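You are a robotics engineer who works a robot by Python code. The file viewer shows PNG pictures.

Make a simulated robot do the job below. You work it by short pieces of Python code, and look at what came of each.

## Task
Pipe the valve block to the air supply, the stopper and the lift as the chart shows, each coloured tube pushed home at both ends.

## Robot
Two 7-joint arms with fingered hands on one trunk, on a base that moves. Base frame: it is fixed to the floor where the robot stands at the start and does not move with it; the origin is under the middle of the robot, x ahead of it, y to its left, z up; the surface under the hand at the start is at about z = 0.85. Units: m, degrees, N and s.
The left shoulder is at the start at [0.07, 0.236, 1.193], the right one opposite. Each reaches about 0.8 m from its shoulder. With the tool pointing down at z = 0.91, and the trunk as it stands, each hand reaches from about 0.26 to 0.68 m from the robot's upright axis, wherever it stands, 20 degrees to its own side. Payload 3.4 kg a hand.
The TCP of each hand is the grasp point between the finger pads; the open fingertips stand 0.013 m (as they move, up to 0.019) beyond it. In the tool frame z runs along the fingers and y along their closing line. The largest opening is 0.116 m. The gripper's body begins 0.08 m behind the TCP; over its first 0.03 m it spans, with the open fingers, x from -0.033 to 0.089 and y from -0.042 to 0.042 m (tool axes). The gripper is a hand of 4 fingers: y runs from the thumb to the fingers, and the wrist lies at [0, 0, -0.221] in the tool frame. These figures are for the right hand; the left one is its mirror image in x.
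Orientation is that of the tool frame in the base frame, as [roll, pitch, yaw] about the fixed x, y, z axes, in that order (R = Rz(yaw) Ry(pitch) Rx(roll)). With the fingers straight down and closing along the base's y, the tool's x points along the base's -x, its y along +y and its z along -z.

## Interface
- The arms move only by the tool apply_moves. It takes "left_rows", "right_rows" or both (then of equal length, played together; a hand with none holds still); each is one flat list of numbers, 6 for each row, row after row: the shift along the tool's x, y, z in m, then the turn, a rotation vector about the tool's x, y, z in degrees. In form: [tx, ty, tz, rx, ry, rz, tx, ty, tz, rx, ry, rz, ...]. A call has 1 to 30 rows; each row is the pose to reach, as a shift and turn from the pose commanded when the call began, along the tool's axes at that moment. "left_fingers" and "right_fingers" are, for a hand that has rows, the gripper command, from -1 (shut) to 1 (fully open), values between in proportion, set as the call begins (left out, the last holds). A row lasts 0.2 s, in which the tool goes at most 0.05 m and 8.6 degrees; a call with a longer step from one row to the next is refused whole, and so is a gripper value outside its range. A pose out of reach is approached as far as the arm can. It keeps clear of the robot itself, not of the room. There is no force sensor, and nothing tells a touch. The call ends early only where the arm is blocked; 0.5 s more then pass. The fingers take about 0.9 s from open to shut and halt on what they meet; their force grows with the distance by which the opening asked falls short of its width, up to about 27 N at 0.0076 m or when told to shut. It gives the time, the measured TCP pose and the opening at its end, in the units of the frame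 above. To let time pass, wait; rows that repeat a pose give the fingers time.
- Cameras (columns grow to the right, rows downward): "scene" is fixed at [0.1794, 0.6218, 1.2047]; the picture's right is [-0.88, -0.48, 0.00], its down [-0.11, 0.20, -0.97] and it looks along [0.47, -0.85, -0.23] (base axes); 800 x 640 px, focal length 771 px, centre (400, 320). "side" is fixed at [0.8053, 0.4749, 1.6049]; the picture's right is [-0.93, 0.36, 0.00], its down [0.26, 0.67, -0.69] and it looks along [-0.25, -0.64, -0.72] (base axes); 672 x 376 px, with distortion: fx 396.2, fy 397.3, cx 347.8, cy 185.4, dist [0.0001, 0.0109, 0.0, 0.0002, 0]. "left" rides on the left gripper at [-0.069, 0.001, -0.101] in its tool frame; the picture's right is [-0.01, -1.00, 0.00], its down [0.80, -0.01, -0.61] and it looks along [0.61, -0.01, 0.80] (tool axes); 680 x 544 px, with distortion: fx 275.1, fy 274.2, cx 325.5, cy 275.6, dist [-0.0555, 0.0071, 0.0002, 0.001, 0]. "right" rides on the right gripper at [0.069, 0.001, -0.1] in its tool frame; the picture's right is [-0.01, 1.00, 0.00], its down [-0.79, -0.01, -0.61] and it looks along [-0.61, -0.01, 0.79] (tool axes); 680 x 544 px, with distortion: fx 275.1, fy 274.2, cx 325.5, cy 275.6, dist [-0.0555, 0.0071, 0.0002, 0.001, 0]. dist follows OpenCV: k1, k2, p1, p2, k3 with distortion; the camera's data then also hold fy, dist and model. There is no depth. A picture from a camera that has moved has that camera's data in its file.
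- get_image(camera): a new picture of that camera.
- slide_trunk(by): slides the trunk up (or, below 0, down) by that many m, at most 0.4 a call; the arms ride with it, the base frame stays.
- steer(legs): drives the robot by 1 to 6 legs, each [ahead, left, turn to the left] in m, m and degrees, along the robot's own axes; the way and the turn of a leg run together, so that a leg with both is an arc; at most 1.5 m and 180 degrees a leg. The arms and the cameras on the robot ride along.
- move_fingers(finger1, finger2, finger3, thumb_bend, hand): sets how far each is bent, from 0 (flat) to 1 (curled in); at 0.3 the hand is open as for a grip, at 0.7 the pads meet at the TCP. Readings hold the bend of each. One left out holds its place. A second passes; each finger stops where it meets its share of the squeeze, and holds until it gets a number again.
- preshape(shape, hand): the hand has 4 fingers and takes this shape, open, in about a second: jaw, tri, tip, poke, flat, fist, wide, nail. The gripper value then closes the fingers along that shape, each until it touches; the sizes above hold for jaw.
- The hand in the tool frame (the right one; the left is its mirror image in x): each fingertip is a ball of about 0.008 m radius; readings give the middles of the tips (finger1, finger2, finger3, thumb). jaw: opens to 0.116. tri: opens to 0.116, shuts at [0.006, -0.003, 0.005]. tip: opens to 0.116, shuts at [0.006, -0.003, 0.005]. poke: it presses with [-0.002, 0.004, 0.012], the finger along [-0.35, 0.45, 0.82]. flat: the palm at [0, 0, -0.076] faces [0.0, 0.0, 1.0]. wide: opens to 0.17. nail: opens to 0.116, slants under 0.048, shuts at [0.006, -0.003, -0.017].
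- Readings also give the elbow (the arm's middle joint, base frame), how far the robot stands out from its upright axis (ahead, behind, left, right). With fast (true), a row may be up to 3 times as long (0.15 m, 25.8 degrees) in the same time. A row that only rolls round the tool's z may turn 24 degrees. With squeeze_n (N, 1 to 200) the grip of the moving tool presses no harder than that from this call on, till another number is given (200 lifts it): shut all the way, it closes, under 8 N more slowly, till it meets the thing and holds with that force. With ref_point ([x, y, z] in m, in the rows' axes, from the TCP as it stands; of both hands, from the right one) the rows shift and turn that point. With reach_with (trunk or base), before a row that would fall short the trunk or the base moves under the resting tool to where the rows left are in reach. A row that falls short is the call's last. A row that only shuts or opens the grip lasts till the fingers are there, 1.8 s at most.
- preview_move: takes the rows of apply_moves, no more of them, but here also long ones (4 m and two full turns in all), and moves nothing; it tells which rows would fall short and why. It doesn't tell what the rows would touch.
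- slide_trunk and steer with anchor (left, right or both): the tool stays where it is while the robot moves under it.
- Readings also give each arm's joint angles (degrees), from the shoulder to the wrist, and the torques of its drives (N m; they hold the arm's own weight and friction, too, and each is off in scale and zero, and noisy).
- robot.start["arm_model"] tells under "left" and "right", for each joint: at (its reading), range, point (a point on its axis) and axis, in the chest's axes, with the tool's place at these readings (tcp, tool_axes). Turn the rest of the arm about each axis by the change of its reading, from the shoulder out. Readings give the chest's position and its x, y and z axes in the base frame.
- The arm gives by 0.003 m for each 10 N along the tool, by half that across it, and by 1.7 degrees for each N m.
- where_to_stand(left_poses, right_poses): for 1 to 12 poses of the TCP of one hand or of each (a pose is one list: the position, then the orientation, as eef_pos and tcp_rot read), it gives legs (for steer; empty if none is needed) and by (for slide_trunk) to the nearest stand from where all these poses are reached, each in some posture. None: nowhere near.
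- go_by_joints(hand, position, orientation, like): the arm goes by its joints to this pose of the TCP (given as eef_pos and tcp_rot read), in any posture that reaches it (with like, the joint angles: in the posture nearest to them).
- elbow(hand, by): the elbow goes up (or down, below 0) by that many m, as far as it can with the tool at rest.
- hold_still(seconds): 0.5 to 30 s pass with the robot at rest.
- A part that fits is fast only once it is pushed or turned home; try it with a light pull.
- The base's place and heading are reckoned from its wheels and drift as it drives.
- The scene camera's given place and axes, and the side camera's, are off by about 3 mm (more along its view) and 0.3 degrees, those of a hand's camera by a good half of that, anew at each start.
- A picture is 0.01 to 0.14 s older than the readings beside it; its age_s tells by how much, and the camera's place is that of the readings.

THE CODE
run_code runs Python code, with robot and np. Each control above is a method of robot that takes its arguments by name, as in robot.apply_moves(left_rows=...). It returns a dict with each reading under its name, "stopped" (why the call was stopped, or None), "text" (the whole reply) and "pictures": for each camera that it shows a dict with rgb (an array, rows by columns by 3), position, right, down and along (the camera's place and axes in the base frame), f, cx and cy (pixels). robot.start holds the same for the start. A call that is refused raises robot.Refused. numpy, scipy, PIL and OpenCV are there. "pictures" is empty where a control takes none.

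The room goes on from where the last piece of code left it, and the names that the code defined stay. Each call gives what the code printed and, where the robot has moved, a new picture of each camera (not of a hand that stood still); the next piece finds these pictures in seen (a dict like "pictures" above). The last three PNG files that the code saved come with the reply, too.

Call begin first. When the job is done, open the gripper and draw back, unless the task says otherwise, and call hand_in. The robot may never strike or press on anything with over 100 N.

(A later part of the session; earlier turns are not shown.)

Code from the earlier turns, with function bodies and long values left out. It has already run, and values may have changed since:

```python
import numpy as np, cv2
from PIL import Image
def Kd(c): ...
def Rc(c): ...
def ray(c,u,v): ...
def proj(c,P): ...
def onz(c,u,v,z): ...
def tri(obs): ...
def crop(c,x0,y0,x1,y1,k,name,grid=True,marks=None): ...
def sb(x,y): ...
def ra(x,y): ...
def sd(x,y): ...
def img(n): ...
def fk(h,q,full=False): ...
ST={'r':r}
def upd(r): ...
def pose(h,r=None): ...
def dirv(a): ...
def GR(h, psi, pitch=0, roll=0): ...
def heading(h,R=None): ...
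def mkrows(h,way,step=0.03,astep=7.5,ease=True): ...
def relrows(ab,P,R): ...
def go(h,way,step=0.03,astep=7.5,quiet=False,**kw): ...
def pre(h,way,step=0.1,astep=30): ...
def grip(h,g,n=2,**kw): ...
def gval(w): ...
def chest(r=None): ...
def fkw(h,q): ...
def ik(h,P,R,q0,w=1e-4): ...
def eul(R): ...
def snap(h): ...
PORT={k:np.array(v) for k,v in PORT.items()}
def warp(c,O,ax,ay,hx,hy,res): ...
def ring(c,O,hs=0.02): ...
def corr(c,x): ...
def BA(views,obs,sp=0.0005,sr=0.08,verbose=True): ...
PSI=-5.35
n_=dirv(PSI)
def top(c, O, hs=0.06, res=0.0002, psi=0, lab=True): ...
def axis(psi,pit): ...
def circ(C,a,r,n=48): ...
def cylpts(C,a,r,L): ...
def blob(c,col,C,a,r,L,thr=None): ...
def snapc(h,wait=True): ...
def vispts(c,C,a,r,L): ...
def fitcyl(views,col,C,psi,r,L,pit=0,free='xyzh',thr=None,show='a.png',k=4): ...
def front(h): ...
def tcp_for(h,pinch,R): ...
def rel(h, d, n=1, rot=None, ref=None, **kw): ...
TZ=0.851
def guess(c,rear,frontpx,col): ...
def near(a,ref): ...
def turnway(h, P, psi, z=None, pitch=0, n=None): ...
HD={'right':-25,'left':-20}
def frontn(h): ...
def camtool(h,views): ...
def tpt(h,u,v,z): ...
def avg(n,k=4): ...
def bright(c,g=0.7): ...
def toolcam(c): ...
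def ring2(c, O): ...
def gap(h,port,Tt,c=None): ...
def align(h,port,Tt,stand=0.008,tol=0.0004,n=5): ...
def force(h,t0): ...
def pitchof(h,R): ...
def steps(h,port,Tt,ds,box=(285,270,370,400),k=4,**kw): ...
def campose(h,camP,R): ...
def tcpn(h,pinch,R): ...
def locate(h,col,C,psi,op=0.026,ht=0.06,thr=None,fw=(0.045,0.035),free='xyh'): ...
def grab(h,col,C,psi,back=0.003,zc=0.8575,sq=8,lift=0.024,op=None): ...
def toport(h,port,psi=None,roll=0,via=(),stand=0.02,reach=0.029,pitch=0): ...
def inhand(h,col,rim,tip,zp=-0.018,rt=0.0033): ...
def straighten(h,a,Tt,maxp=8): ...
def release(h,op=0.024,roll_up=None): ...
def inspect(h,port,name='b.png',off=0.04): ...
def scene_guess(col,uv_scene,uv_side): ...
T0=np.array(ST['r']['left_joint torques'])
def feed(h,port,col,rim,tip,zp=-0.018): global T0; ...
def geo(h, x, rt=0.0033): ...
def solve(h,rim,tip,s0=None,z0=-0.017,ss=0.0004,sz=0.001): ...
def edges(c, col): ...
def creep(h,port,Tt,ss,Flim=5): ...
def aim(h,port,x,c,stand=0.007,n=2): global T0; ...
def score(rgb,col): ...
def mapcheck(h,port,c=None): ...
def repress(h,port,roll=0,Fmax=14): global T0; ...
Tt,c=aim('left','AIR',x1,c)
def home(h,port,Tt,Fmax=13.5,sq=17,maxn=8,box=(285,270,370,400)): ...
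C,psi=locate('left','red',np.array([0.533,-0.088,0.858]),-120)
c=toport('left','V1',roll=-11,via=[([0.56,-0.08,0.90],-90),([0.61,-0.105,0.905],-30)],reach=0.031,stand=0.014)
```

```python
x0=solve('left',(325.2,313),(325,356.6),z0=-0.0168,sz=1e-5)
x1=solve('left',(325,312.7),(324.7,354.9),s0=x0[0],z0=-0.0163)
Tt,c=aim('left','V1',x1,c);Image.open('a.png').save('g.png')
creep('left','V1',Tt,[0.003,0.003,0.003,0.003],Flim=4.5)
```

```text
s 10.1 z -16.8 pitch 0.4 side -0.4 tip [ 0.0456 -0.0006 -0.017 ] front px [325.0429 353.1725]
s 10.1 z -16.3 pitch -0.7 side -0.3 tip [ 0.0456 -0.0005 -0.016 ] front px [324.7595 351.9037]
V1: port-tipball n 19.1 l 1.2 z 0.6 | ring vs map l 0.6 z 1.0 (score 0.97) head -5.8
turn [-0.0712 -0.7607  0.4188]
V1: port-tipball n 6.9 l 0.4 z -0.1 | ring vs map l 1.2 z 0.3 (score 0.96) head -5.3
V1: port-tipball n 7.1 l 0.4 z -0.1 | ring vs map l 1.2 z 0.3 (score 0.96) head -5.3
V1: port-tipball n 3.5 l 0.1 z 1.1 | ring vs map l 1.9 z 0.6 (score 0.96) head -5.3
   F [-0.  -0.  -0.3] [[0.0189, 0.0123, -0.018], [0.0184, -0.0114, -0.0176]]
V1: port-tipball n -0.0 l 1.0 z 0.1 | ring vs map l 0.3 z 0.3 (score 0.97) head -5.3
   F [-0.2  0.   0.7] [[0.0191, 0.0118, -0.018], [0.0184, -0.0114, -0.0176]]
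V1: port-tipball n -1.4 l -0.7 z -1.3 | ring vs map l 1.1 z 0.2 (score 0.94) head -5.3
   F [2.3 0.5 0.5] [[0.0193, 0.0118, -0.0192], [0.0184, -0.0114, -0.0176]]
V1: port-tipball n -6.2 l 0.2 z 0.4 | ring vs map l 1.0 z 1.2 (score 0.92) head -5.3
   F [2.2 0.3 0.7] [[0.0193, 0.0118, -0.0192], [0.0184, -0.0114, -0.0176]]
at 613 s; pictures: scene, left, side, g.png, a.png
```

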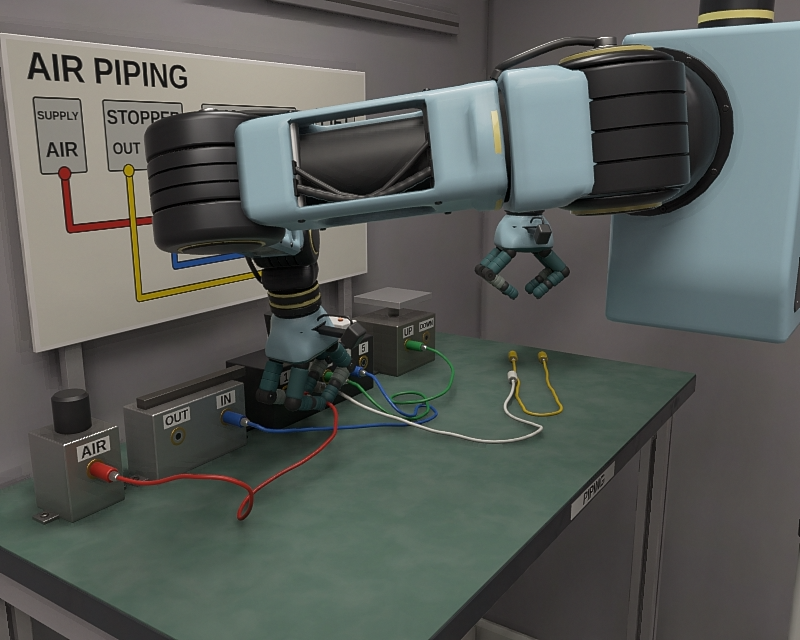

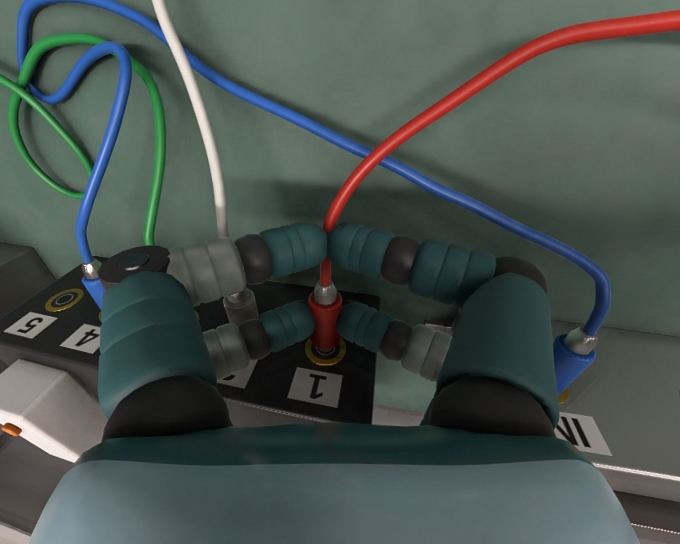

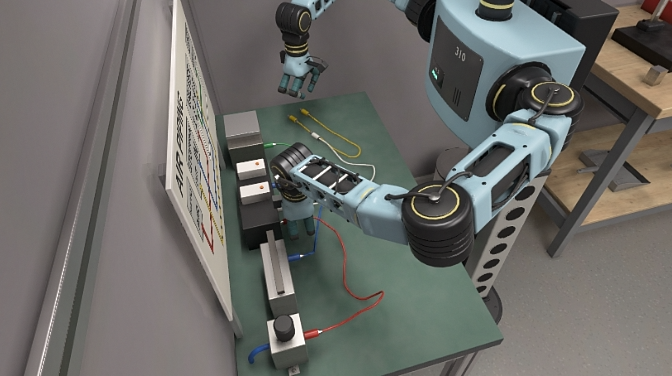

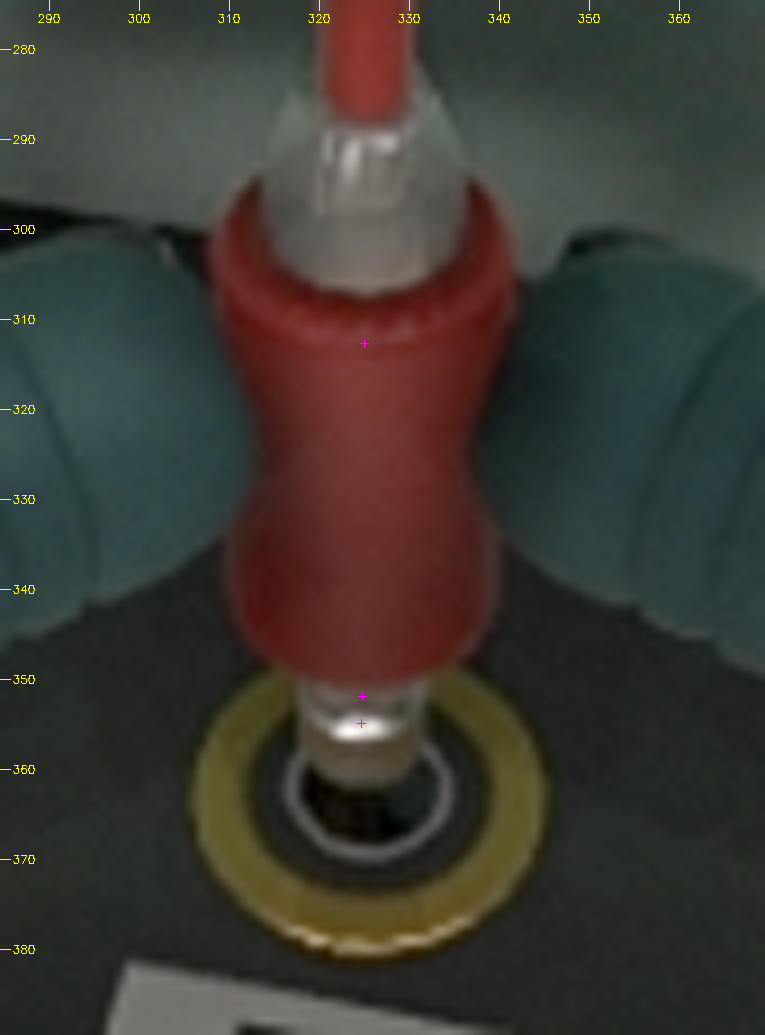

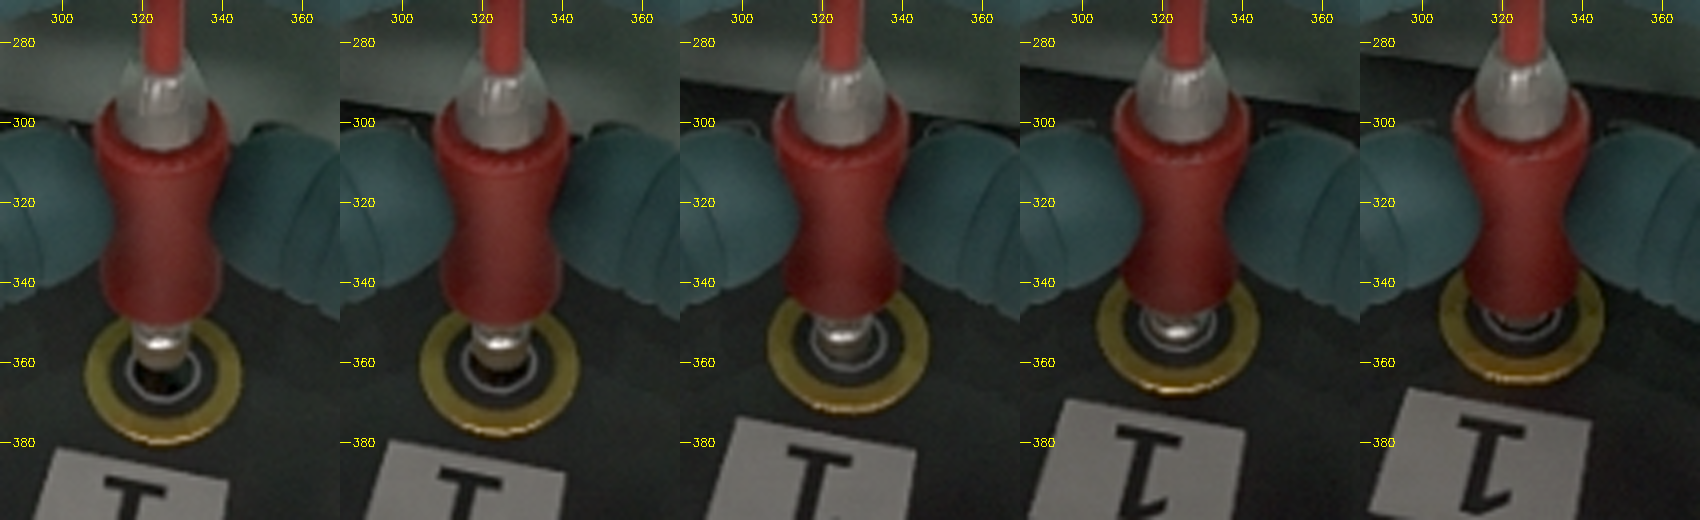

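```python
home('left','V1',Tt)
release('left',op=0.021,roll_up=-pose('left')[1][:,2]);inspect('left','V1')
go('left',[([0.68,-0.05,1.0],None),([0.60,0.12,1.0],None)],quiet=True)
C,psi=locate('right','yellow',np.array([0.560,-0.538,0.858]),-65)
print(ST['r']['right_joint angles'],ST['r']['right_elbow'])
```

```text
depth 7.5 F [ 6.  -0.2  0.9] [[0.019, 0.0101, -0.0187], [0.0194, -0.0115, -0.0192]]
depth 8.6 F [ 9.7 -0.5 -0.2] [[0.019, 0.0101, -0.0187], [0.0194, -0.0115, -0.0192]]
depth 11.6 F [ 7.8 -0.7  0.2] [[0.019, 0.0101, -0.0187], [0.0194, -0.0115, -0.0192]]
depth 12.9 F [13.5 -0.4  0.9] [[0.019, 0.0101, -0.0187], [0.0194, -0.0115, -0.0192]]
depth 13.3 F [17.5 -1.5  0.5] [[0.019, 0.0101, -0.0187], [0.0194, -0.0115, -0.0192]]
unloaded depth 12.5 [ 4.  -1.4 -0.6]
fit C [ 0.5561 -0.5348  0.8578] head -66.4 pitch 0.0 r 6.80 L 26.0 rms 0.90
fit C [ 0.5551 -0.5359  0.8578] head -66.3 pitch 0.0 r 6.80 L 26.0 rms 0.68
fit C [ 0.5556 -0.5354  0.8578] head -67.3 pitch 0.0 r 6.80 L 26.0 rms 1.30
[106.4, 85.5, -121.9, 115.8, 84.5, -75.5, 1.3] [0.2808, -0.6462, 1.2012]
at 634 s; pictures: scene, right, left, side, a.png, b.png, f.png
```

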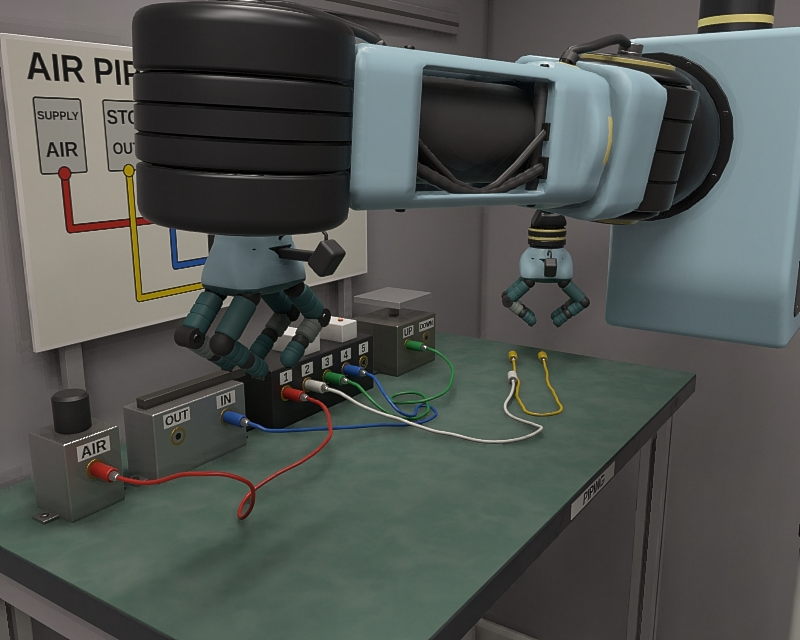

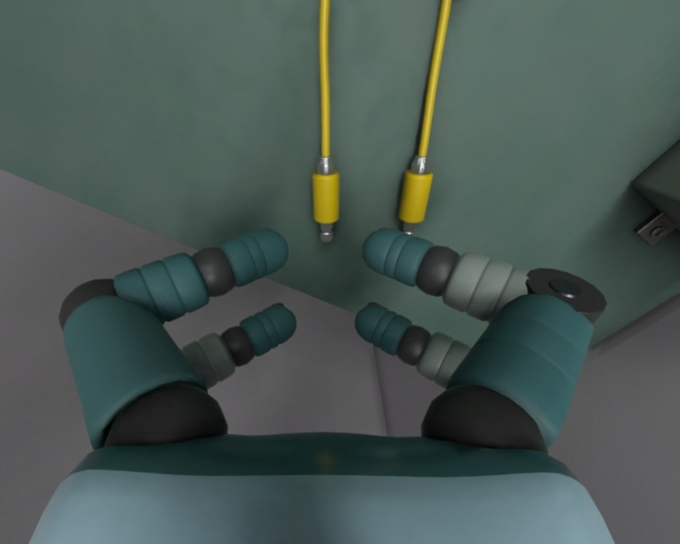

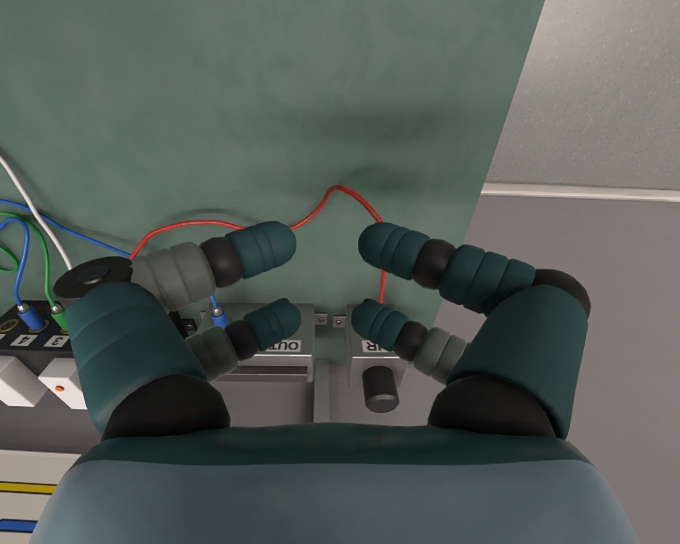

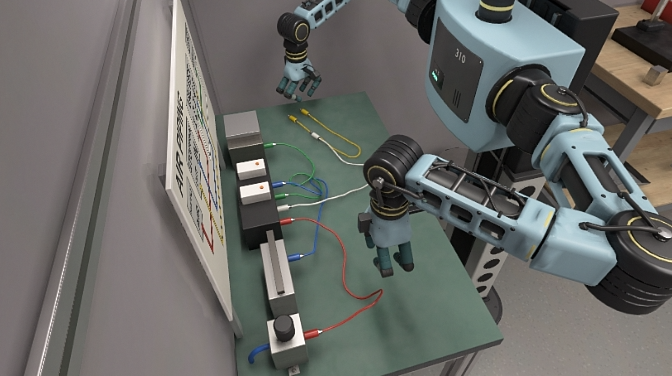

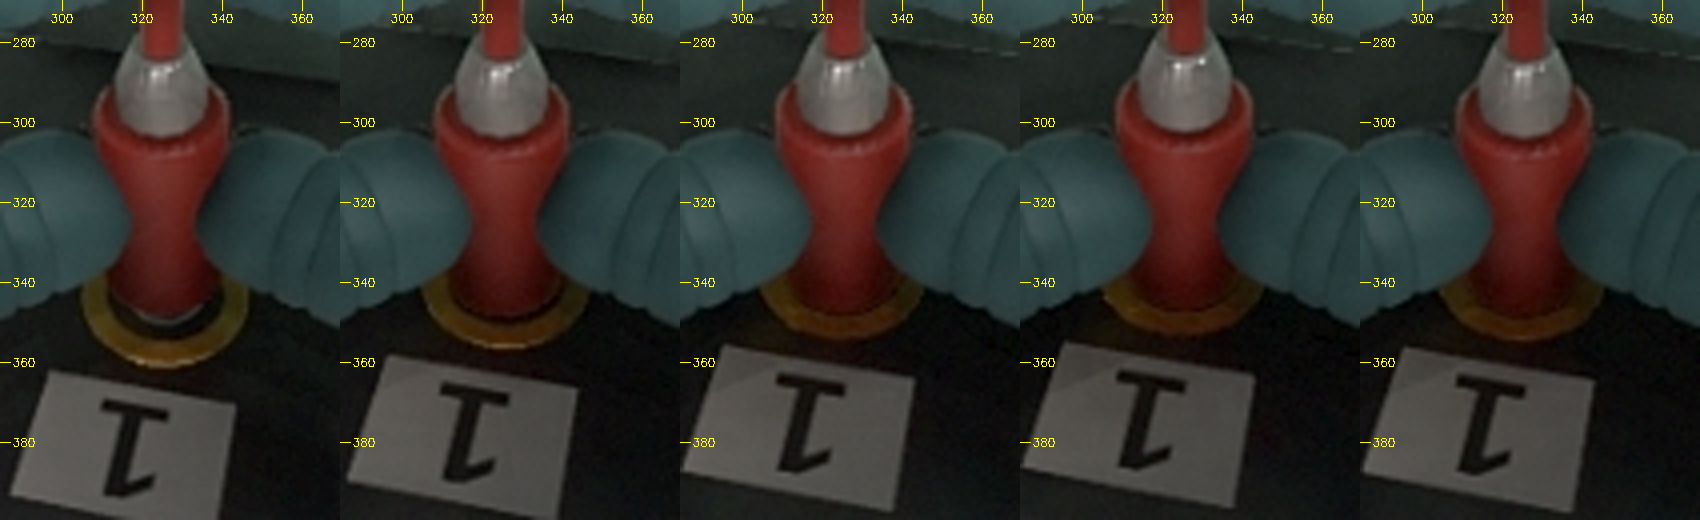

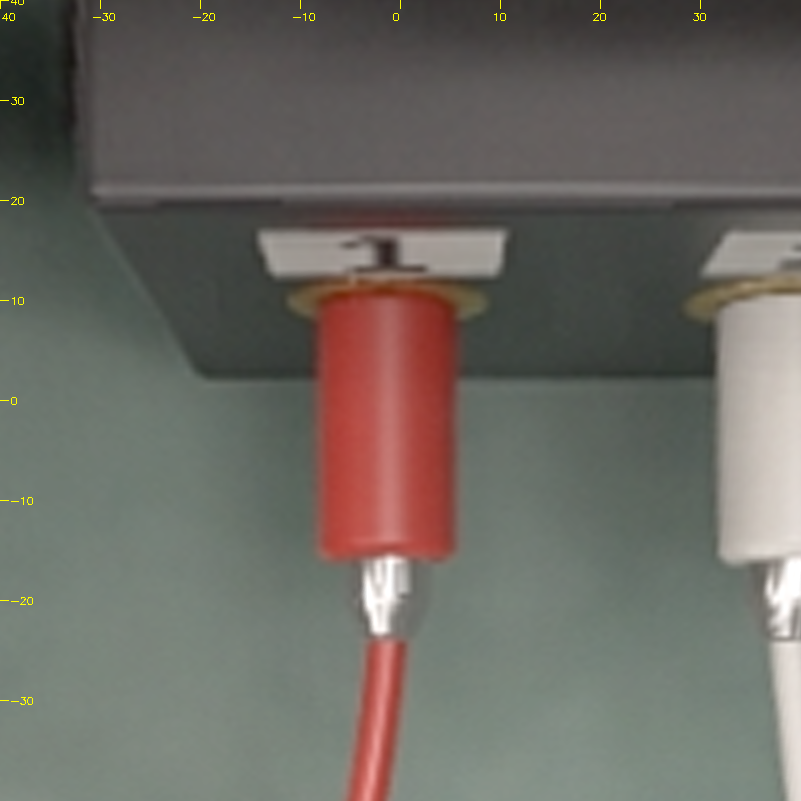

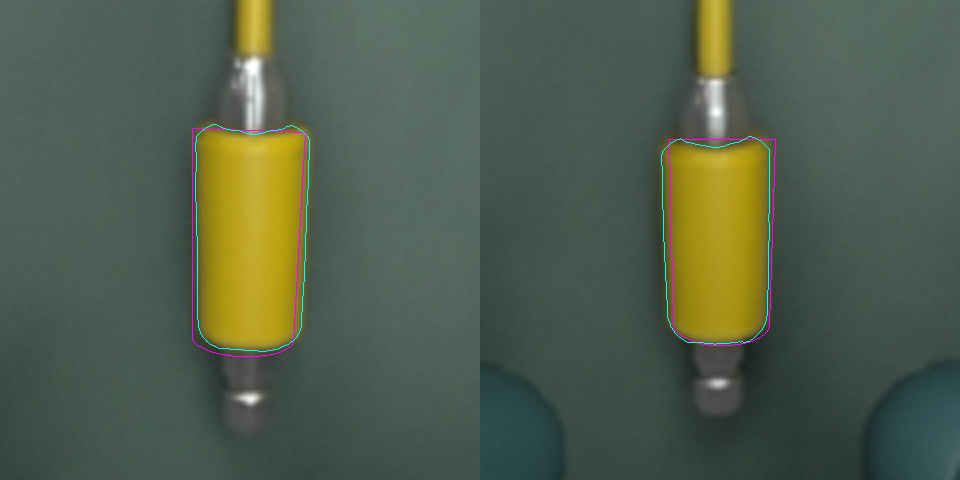

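```python
import inspect as _insp
print(C,psi)
print(pose('right'))
c=snapc('right')
```

```text
[ 0.5556 -0.5354  0.8578] -67.25424793948021
(array([ 0.5622, -0.5487,  0.9019]), array([[-0.3955,  0.9184, -0.0037],
       [ 0.9184,  0.3956,  0.0041],
       [ 0.0052, -0.0017, -1.    ]]))
at 634 s; pictures: scene, side
```

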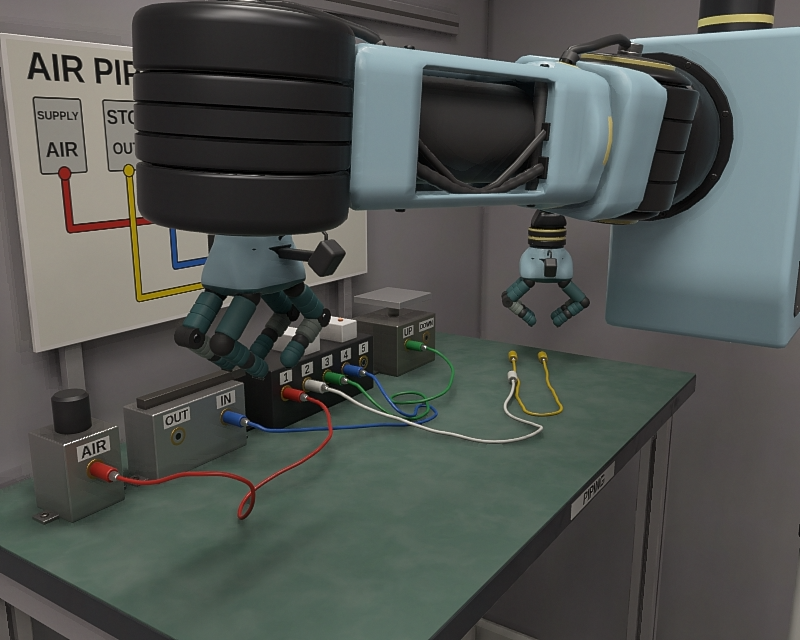

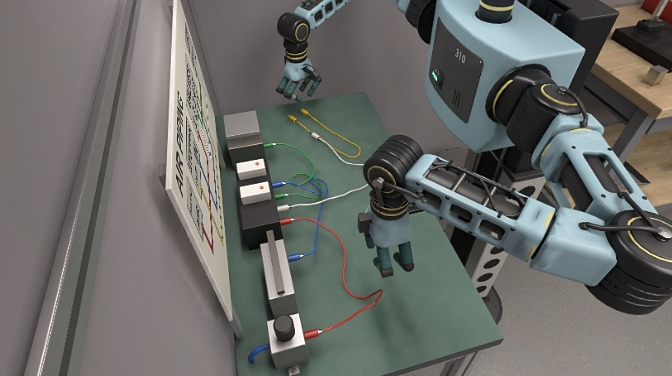

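```python
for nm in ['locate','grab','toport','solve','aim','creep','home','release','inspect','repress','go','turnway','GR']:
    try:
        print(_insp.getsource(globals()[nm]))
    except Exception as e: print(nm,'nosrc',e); 
Image.fromarray(bright(c) if isinstance(bright(c),np.ndarray) else np.array(bright(c))).save('a.png')
print(HD, PORT)
```

```text
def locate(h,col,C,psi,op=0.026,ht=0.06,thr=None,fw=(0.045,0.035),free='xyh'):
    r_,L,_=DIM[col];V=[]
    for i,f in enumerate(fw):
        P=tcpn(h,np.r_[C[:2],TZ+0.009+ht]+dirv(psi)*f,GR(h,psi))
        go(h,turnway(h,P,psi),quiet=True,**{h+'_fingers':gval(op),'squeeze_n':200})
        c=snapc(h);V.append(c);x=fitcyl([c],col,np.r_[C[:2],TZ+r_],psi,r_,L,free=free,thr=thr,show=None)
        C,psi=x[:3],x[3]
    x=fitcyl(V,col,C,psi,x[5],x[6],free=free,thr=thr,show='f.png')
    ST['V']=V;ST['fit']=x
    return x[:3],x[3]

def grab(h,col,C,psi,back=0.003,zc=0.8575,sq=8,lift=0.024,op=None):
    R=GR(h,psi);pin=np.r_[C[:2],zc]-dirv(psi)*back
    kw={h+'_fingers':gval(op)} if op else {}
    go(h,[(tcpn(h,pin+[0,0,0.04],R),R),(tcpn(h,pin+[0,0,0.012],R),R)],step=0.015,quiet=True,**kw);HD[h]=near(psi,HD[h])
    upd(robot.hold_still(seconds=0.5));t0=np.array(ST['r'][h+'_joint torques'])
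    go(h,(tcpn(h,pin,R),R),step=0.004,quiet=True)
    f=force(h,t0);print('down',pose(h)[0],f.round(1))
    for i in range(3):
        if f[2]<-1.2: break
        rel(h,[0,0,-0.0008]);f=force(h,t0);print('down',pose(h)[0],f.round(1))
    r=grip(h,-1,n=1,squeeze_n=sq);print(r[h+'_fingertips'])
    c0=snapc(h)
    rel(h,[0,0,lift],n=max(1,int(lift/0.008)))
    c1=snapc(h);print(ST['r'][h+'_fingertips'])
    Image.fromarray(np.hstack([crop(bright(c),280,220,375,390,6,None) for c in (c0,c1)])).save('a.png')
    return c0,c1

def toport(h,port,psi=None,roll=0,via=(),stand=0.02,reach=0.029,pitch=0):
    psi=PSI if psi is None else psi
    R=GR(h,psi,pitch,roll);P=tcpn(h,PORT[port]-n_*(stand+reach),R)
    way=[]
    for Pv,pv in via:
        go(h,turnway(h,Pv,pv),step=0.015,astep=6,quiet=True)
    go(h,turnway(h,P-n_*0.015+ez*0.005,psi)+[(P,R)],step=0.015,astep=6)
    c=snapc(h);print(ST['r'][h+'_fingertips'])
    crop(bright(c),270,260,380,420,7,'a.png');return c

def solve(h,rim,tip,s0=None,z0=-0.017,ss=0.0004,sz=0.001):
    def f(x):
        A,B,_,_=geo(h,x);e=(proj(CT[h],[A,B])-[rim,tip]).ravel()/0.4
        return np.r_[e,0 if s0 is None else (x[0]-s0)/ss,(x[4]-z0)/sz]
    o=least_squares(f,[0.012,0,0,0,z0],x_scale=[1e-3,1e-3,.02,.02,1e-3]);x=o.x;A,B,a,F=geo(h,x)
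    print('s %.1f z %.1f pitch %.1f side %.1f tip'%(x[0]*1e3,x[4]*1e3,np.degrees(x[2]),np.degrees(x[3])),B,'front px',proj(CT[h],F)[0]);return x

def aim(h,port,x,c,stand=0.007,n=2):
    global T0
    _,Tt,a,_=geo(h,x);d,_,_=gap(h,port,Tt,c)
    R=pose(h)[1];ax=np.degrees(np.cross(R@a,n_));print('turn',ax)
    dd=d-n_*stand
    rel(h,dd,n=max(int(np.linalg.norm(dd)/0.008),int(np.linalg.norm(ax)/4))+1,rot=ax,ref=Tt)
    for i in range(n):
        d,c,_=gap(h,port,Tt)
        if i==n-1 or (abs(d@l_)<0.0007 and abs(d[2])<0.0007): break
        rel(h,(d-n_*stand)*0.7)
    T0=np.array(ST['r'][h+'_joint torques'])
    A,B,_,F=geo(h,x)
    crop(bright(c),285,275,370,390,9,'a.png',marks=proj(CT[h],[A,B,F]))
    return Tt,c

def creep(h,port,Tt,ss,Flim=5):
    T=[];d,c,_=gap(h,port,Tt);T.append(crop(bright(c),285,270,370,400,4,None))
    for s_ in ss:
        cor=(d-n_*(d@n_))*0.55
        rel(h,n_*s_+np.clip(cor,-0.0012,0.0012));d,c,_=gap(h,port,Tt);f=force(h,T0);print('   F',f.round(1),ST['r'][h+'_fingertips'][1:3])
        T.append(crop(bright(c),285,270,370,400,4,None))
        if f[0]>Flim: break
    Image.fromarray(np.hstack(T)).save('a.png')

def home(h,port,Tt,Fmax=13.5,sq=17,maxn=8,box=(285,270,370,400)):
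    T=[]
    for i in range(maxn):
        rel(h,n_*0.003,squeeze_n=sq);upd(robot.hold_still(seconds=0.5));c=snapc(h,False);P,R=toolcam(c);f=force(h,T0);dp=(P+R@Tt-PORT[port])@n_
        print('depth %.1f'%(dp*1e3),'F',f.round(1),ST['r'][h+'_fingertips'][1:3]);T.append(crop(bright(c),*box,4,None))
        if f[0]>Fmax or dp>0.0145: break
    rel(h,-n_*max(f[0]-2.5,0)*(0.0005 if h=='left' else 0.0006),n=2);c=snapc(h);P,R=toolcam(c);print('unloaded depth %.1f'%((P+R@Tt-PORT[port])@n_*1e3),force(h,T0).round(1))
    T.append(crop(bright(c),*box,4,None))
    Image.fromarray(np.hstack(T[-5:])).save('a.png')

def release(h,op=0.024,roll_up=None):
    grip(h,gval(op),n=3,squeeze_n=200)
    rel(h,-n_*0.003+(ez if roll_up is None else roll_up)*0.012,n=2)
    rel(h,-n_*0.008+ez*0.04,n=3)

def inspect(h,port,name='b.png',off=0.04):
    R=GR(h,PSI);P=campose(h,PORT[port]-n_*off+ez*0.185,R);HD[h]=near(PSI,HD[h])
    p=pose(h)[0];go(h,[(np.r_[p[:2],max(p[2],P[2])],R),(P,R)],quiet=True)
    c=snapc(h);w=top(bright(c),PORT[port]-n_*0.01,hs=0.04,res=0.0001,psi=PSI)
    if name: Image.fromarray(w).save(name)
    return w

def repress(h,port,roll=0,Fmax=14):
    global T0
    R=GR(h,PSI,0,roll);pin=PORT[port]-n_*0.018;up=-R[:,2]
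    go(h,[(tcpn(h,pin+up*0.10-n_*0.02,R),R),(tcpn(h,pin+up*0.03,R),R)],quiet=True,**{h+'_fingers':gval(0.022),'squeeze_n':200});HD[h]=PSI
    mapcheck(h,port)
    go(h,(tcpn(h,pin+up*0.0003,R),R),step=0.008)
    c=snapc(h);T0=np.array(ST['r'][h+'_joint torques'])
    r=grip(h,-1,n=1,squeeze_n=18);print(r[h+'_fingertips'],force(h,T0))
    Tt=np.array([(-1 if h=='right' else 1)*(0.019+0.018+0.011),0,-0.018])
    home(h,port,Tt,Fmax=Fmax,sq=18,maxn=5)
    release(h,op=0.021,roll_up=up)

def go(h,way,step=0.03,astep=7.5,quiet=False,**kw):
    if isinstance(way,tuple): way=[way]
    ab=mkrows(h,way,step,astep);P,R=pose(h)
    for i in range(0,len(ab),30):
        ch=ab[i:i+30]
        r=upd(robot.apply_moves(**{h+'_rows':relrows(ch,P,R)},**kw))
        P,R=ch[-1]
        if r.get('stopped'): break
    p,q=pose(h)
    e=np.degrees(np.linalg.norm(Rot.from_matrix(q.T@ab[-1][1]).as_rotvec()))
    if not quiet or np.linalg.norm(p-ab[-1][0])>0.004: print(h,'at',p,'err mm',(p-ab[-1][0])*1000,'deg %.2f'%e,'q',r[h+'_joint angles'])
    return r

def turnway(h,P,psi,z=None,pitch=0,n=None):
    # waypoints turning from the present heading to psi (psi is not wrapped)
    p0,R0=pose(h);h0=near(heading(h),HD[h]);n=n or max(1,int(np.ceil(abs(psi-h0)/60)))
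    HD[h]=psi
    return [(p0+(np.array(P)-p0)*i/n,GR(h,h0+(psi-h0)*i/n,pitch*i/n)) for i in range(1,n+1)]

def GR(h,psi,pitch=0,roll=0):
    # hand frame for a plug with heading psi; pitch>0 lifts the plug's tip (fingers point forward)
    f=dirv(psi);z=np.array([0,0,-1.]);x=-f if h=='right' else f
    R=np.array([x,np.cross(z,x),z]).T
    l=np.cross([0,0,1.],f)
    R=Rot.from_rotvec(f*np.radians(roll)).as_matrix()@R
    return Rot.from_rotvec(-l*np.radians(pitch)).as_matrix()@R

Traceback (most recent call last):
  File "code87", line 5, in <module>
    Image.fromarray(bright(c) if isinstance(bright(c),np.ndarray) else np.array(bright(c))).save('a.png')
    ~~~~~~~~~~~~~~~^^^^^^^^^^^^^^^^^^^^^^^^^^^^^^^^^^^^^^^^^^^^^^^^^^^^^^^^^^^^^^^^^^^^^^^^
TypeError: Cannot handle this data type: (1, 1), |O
at 634 s; pictures: none, as the robot has not moved
```

```python
Image.fromarray(bright(c)['rgb']).resize((1360,1088),Image.LANCZOS).save('a.png')
print(HD, PORT)
```

```text
{'right': np.float64(-66.38607528428138), 'left': -5.349999999999994} {'V1': array([ 0.7442, -0.1064,  0.8964]), 'V2': array([ 0.7406, -0.146 ,  0.8962]), 'V3': array([ 0.737 , -0.1857,  0.8961]), 'V4': array([ 0.7333, -0.2255,  0.8961]), 'V5': array([ 0.7295, -0.2653,  0.8961]), 'UP': array([ 0.7186, -0.3788,  0.8961]), 'DOWN': array([ 0.7141, -0.4304,  0.8957]), 'IN': array([ 0.7537, -0.0061,  0.8964]), 'OUT': array([0.7606, 0.0637, 0.8963]), 'AIR': array([0.7701, 0.1631, 0.8961])}
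at 634 s; pictures: a.png
```

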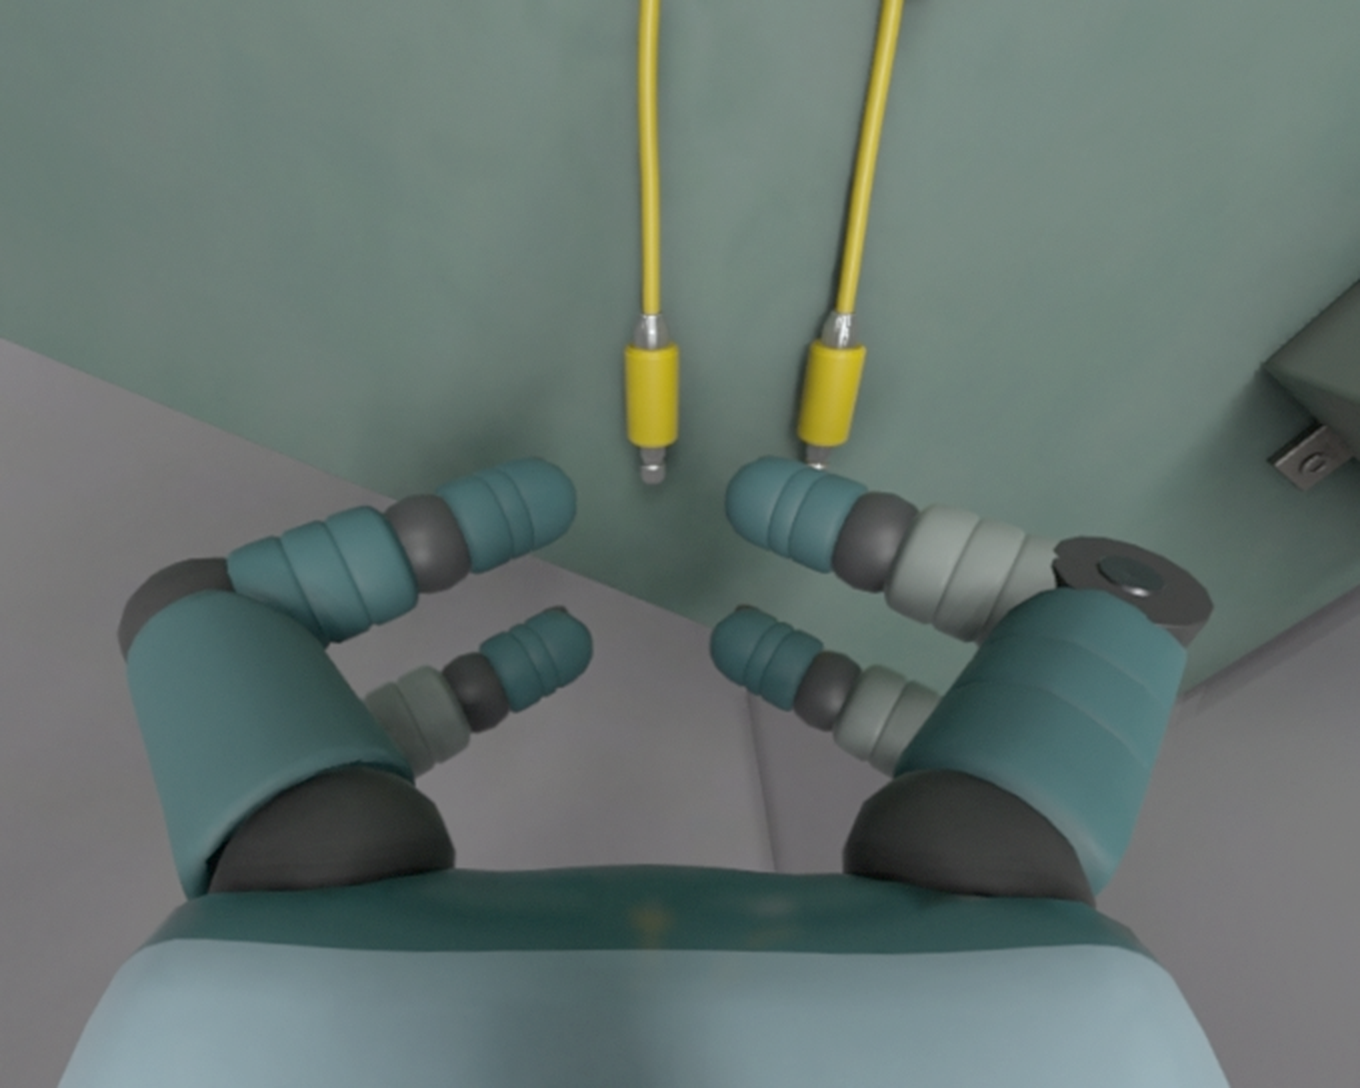

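```python
print([ (j['range']) for j in robot.start['arm_model']['right']['joints']] if 'joints' in robot.start['arm_model']['right'] else robot.start['arm_model']['right'])
Cy2,psy2=C.copy(),psi
h='right';R=GR(h,-66)
P=campose(h,np.array([0.545,-0.40,1.11]),R)
print(P)
p=pose(h)[0]
go(h,[(np.r_[p[:2],P[2]],R),(P,R)])
c=snapc(h)
Image.fromarray(top(bright(c),np.array([0.54,-0.36,TZ+0.004]),hs=0.2,res=0.0004,psi=0)).save('a.png')
```

```text
{'at': [0.48, 120.6, 23.77, 116.39, -51.99, 95.16, 124.67], 'range': [[-66.0, 170.0], [-23.0, 147.0], [-147.0, 147.0], [2.0, 144.0], [-164.0, 164.0], [-115.0, 115.0], [-172.0, 172.0]], 'point': [[0.0673, -0.1681, 0.0004], [0.0673, -0.235, 0.0005], [0.0668, -0.3056, 0.0423], [0.0919, -0.4644, 0.1501], [0.1829, -0.4289, 0.1767], [0.3519, -0.312, 0.1959], [0.3521, -0.312, 0.1409]], 'axis': [[0.0, -1.0, 0.0009], [-0.9999, 0.0, -0.0106], [-0.0054, -0.8603, 0.5098], [-0.4113, 0.4666, 0.783], [0.8189, 0.5664, 0.0927], [-0.5687, 0.8226, -0.0024], [0.0036, -0.0004, -1.0]], 'slides': [False, False, False, False, False, False, False], 'tcp': [0.3527, -0.3121, -0.0256], 'tool_axes': [[-1.0, 0.0002, -0.0036], [0.0002, 1.0, -0.0004], [0.0036, -0.0004, -1.0]]}
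[ 0.5727 -0.4641  1.0105]
right at [ 0.5728 -0.4645  1.0083] err mm [ 0.0796 -0.362  -2.204 ] deg 0.46 q [112.1, 76.5, -109.3, 124.2, 95.1, -89.2, 17.0]
at 637 s; pictures: scene, right, side, a.png
```

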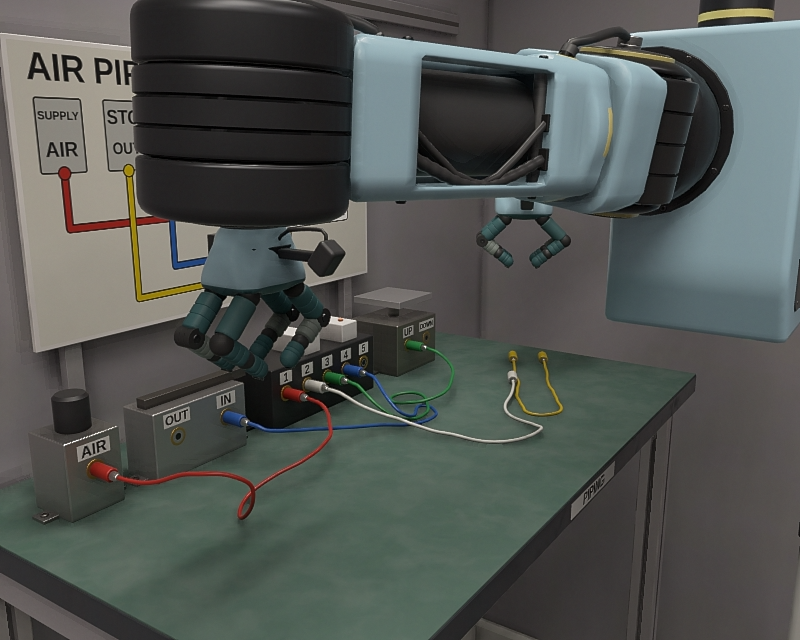

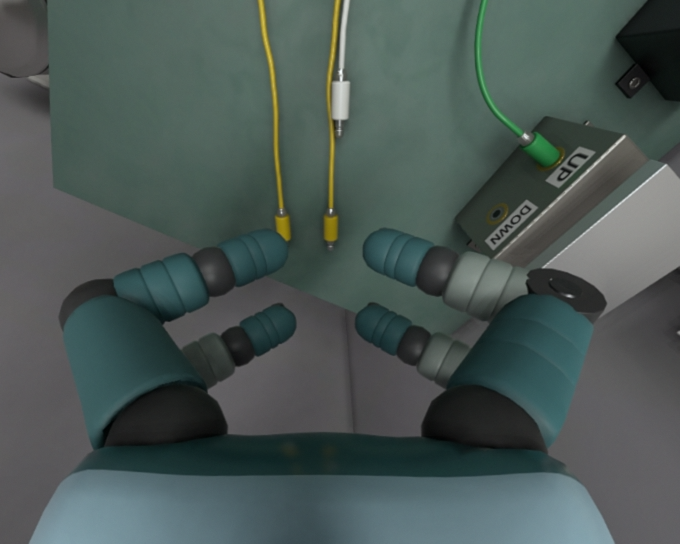

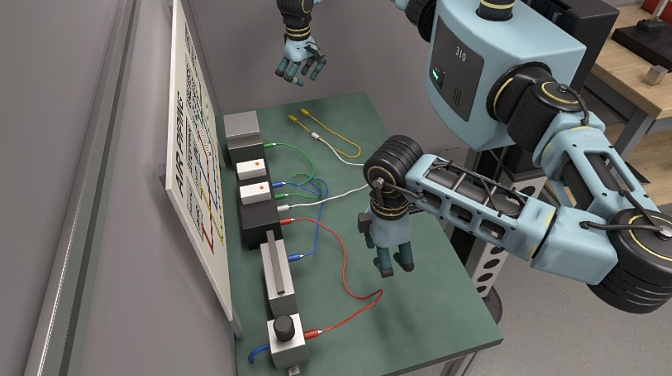

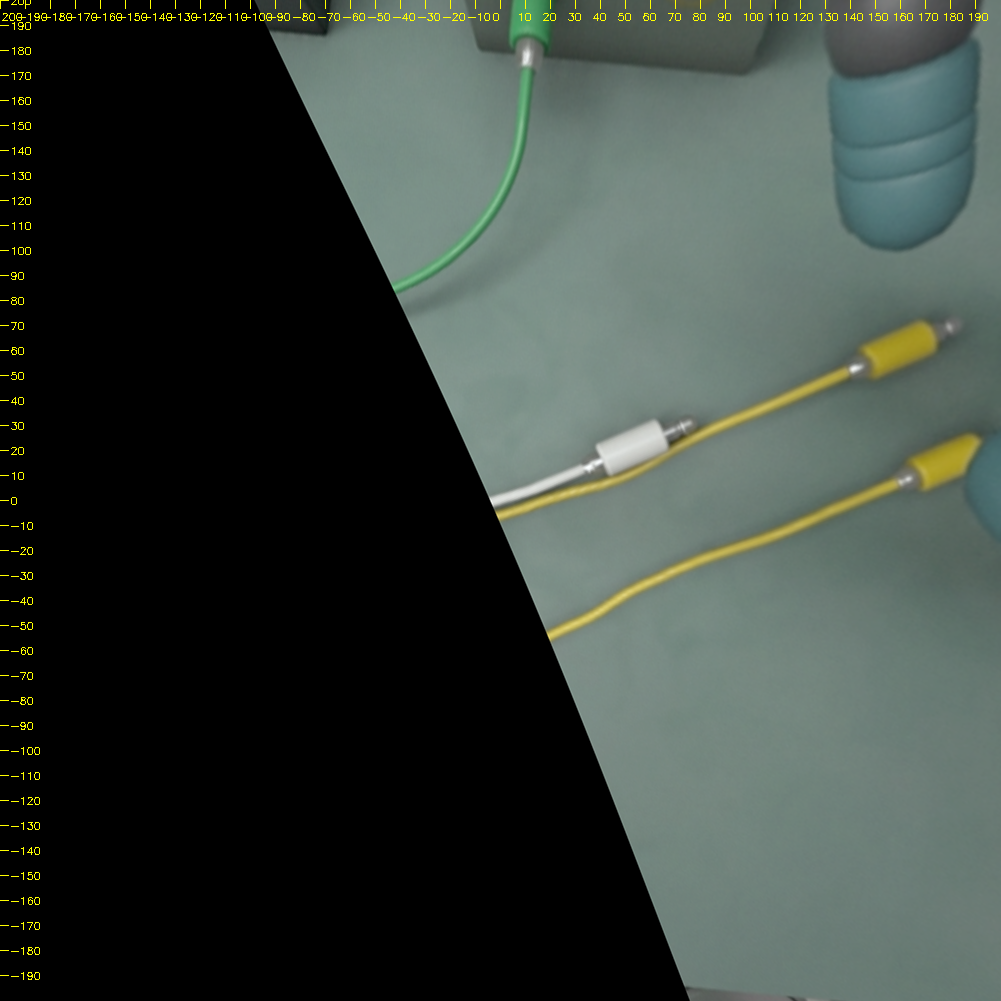

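```python
h='right';R=GR(h,-20)
P=np.array([0.56,-0.28,1.03])
go(h,turnway(h,P,-20))
c=snapc(h)
Image.fromarray(top(bright(c),np.array([0.54,-0.26,TZ+0.004]),hs=0.25,res=0.0005,psi=0)).save('a.png')
s=img('scene')
crop(bright(s),340,320,620,470,4,'b.png')
```

```text
right at [ 0.5578 -0.2787  1.0294] err mm [-2.2  1.3 -0.6] deg 0.30 q [112.2, 44.3, -103.2, 127.2, 104.0, -82.6, 4.0]
at 640 s; pictures: scene, right, side, a.png, b.png
```

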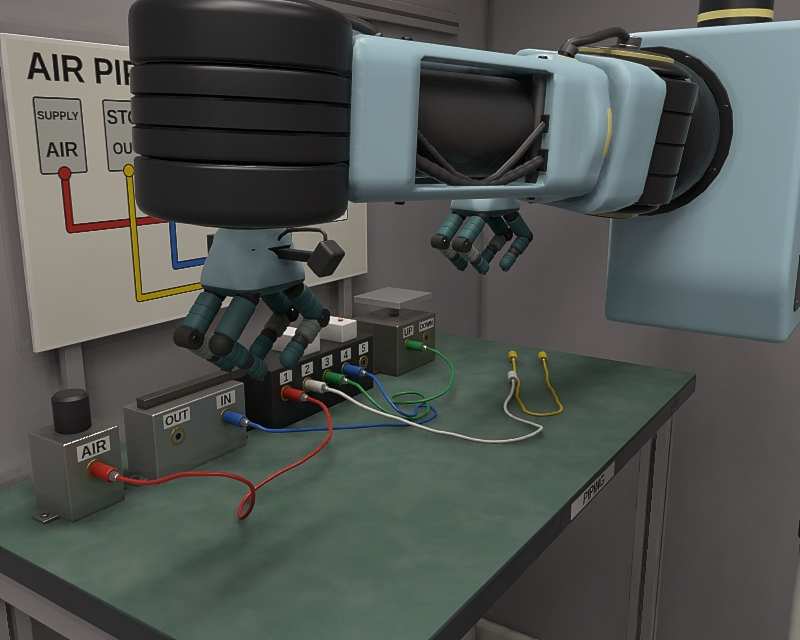

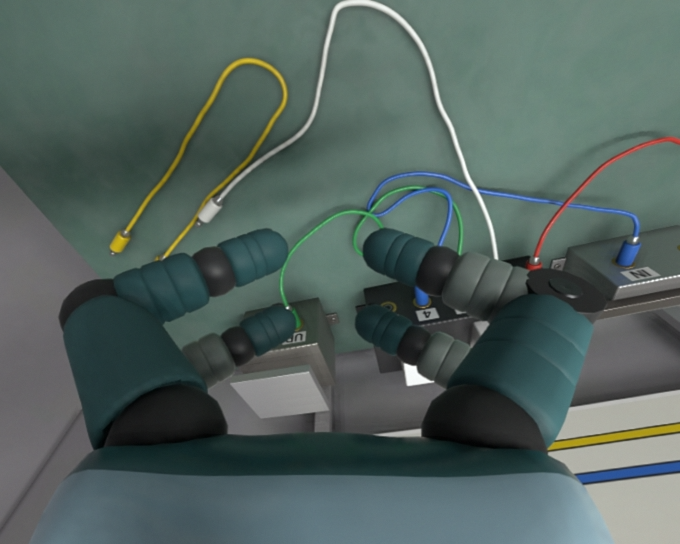

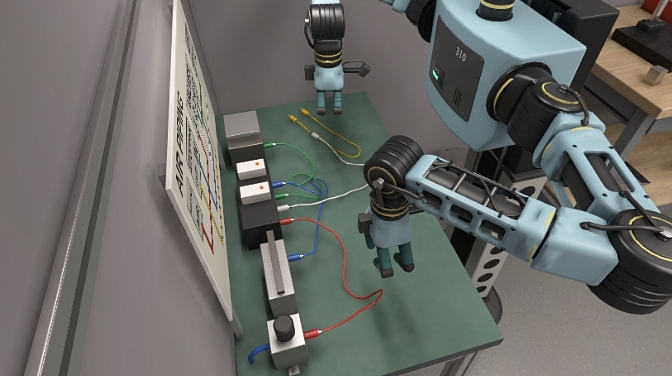

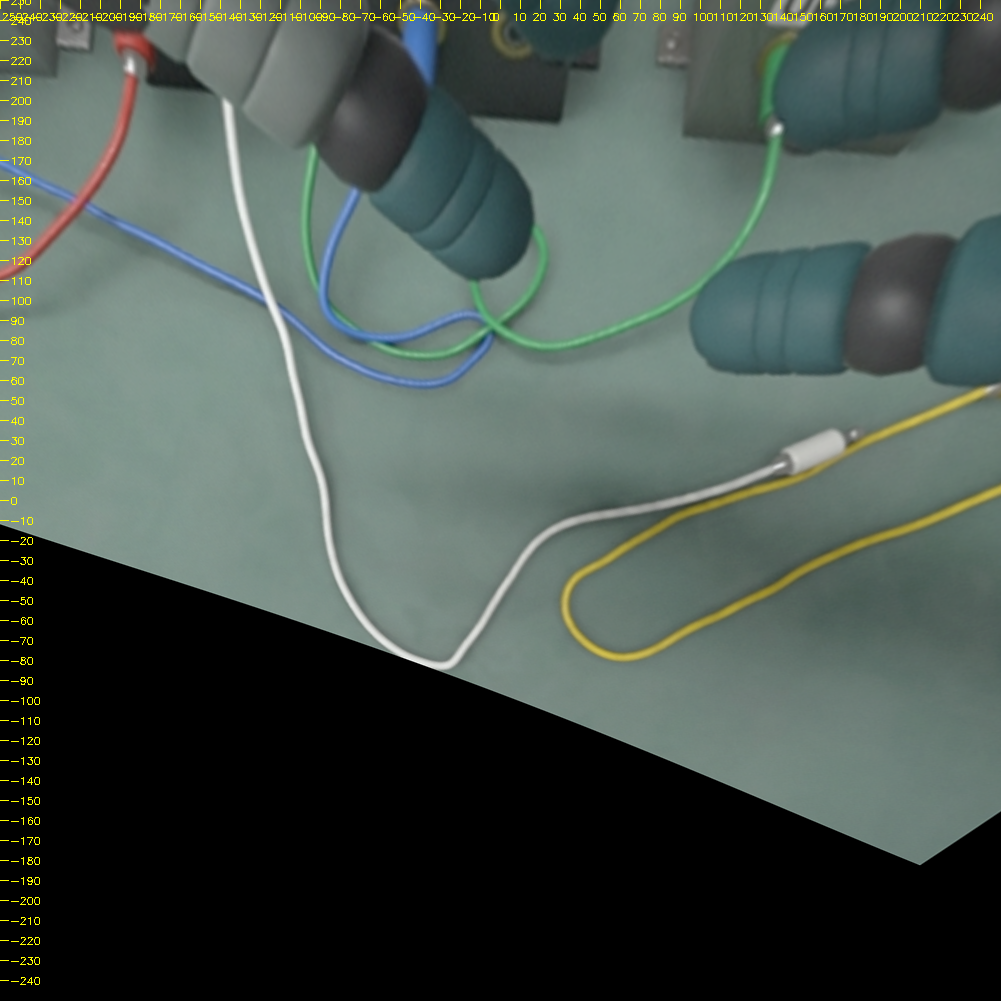

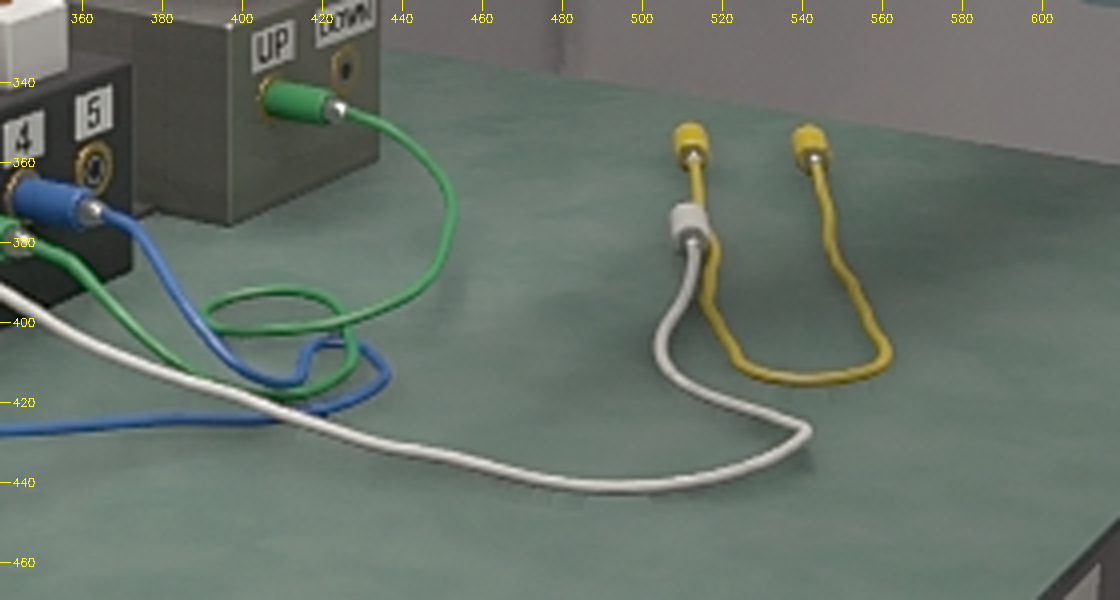

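```python
go('left',(np.array([0.61,0.22,1.0]),GR('left',PSI)))
h='right'
C,psi=locate(h,'yellow',np.array([0.600,-0.517,0.858]),-66)
print(C,psi)
c0,c1=grab(h,'yellow',C,psi,back=0.004,op=0.022,zc=0.858,sq=6,lift=0.016)
```

```text
left at [0.61   0.2212 0.9984] err mm [ 0.   1.2 -1.6] deg 0.11 q [97.2, 95.5, -94.5, 124.7, 90.8, -92.5, -60.2]
fit C [ 0.6005 -0.5155  0.8578] head -66.5 pitch 0.0 r 6.80 L 26.0 rms 0.65
fit C [ 0.6007 -0.5158  0.8578] head -66.2 pitch 0.0 r 6.80 L 26.0 rms 0.88
fit C [ 0.6006 -0.5156  0.8578] head -66.3 pitch 0.0 r 6.80 L 26.0 rms 0.84
[ 0.6006 -0.5156  0.8578] -66.29726643761202
down [ 0.5897 -0.4957  0.8412] [ 0.7  0.7 -4.1]
[[0.0192, 0.0089, -0.0185], [-0.0184, 0.0137, -0.0182], [-0.02, -0.0127, -0.0175], [0.0195, -0.0086, -0.0182]]
[[0.0193, 0.008, -0.0158], [-0.019, 0.0131, -0.0175], [-0.02, -0.0131, -0.0183], [0.0193, -0.0062, -0.0163]]
at 653 s; pictures: scene, right, left, side, f.png, a.png
```

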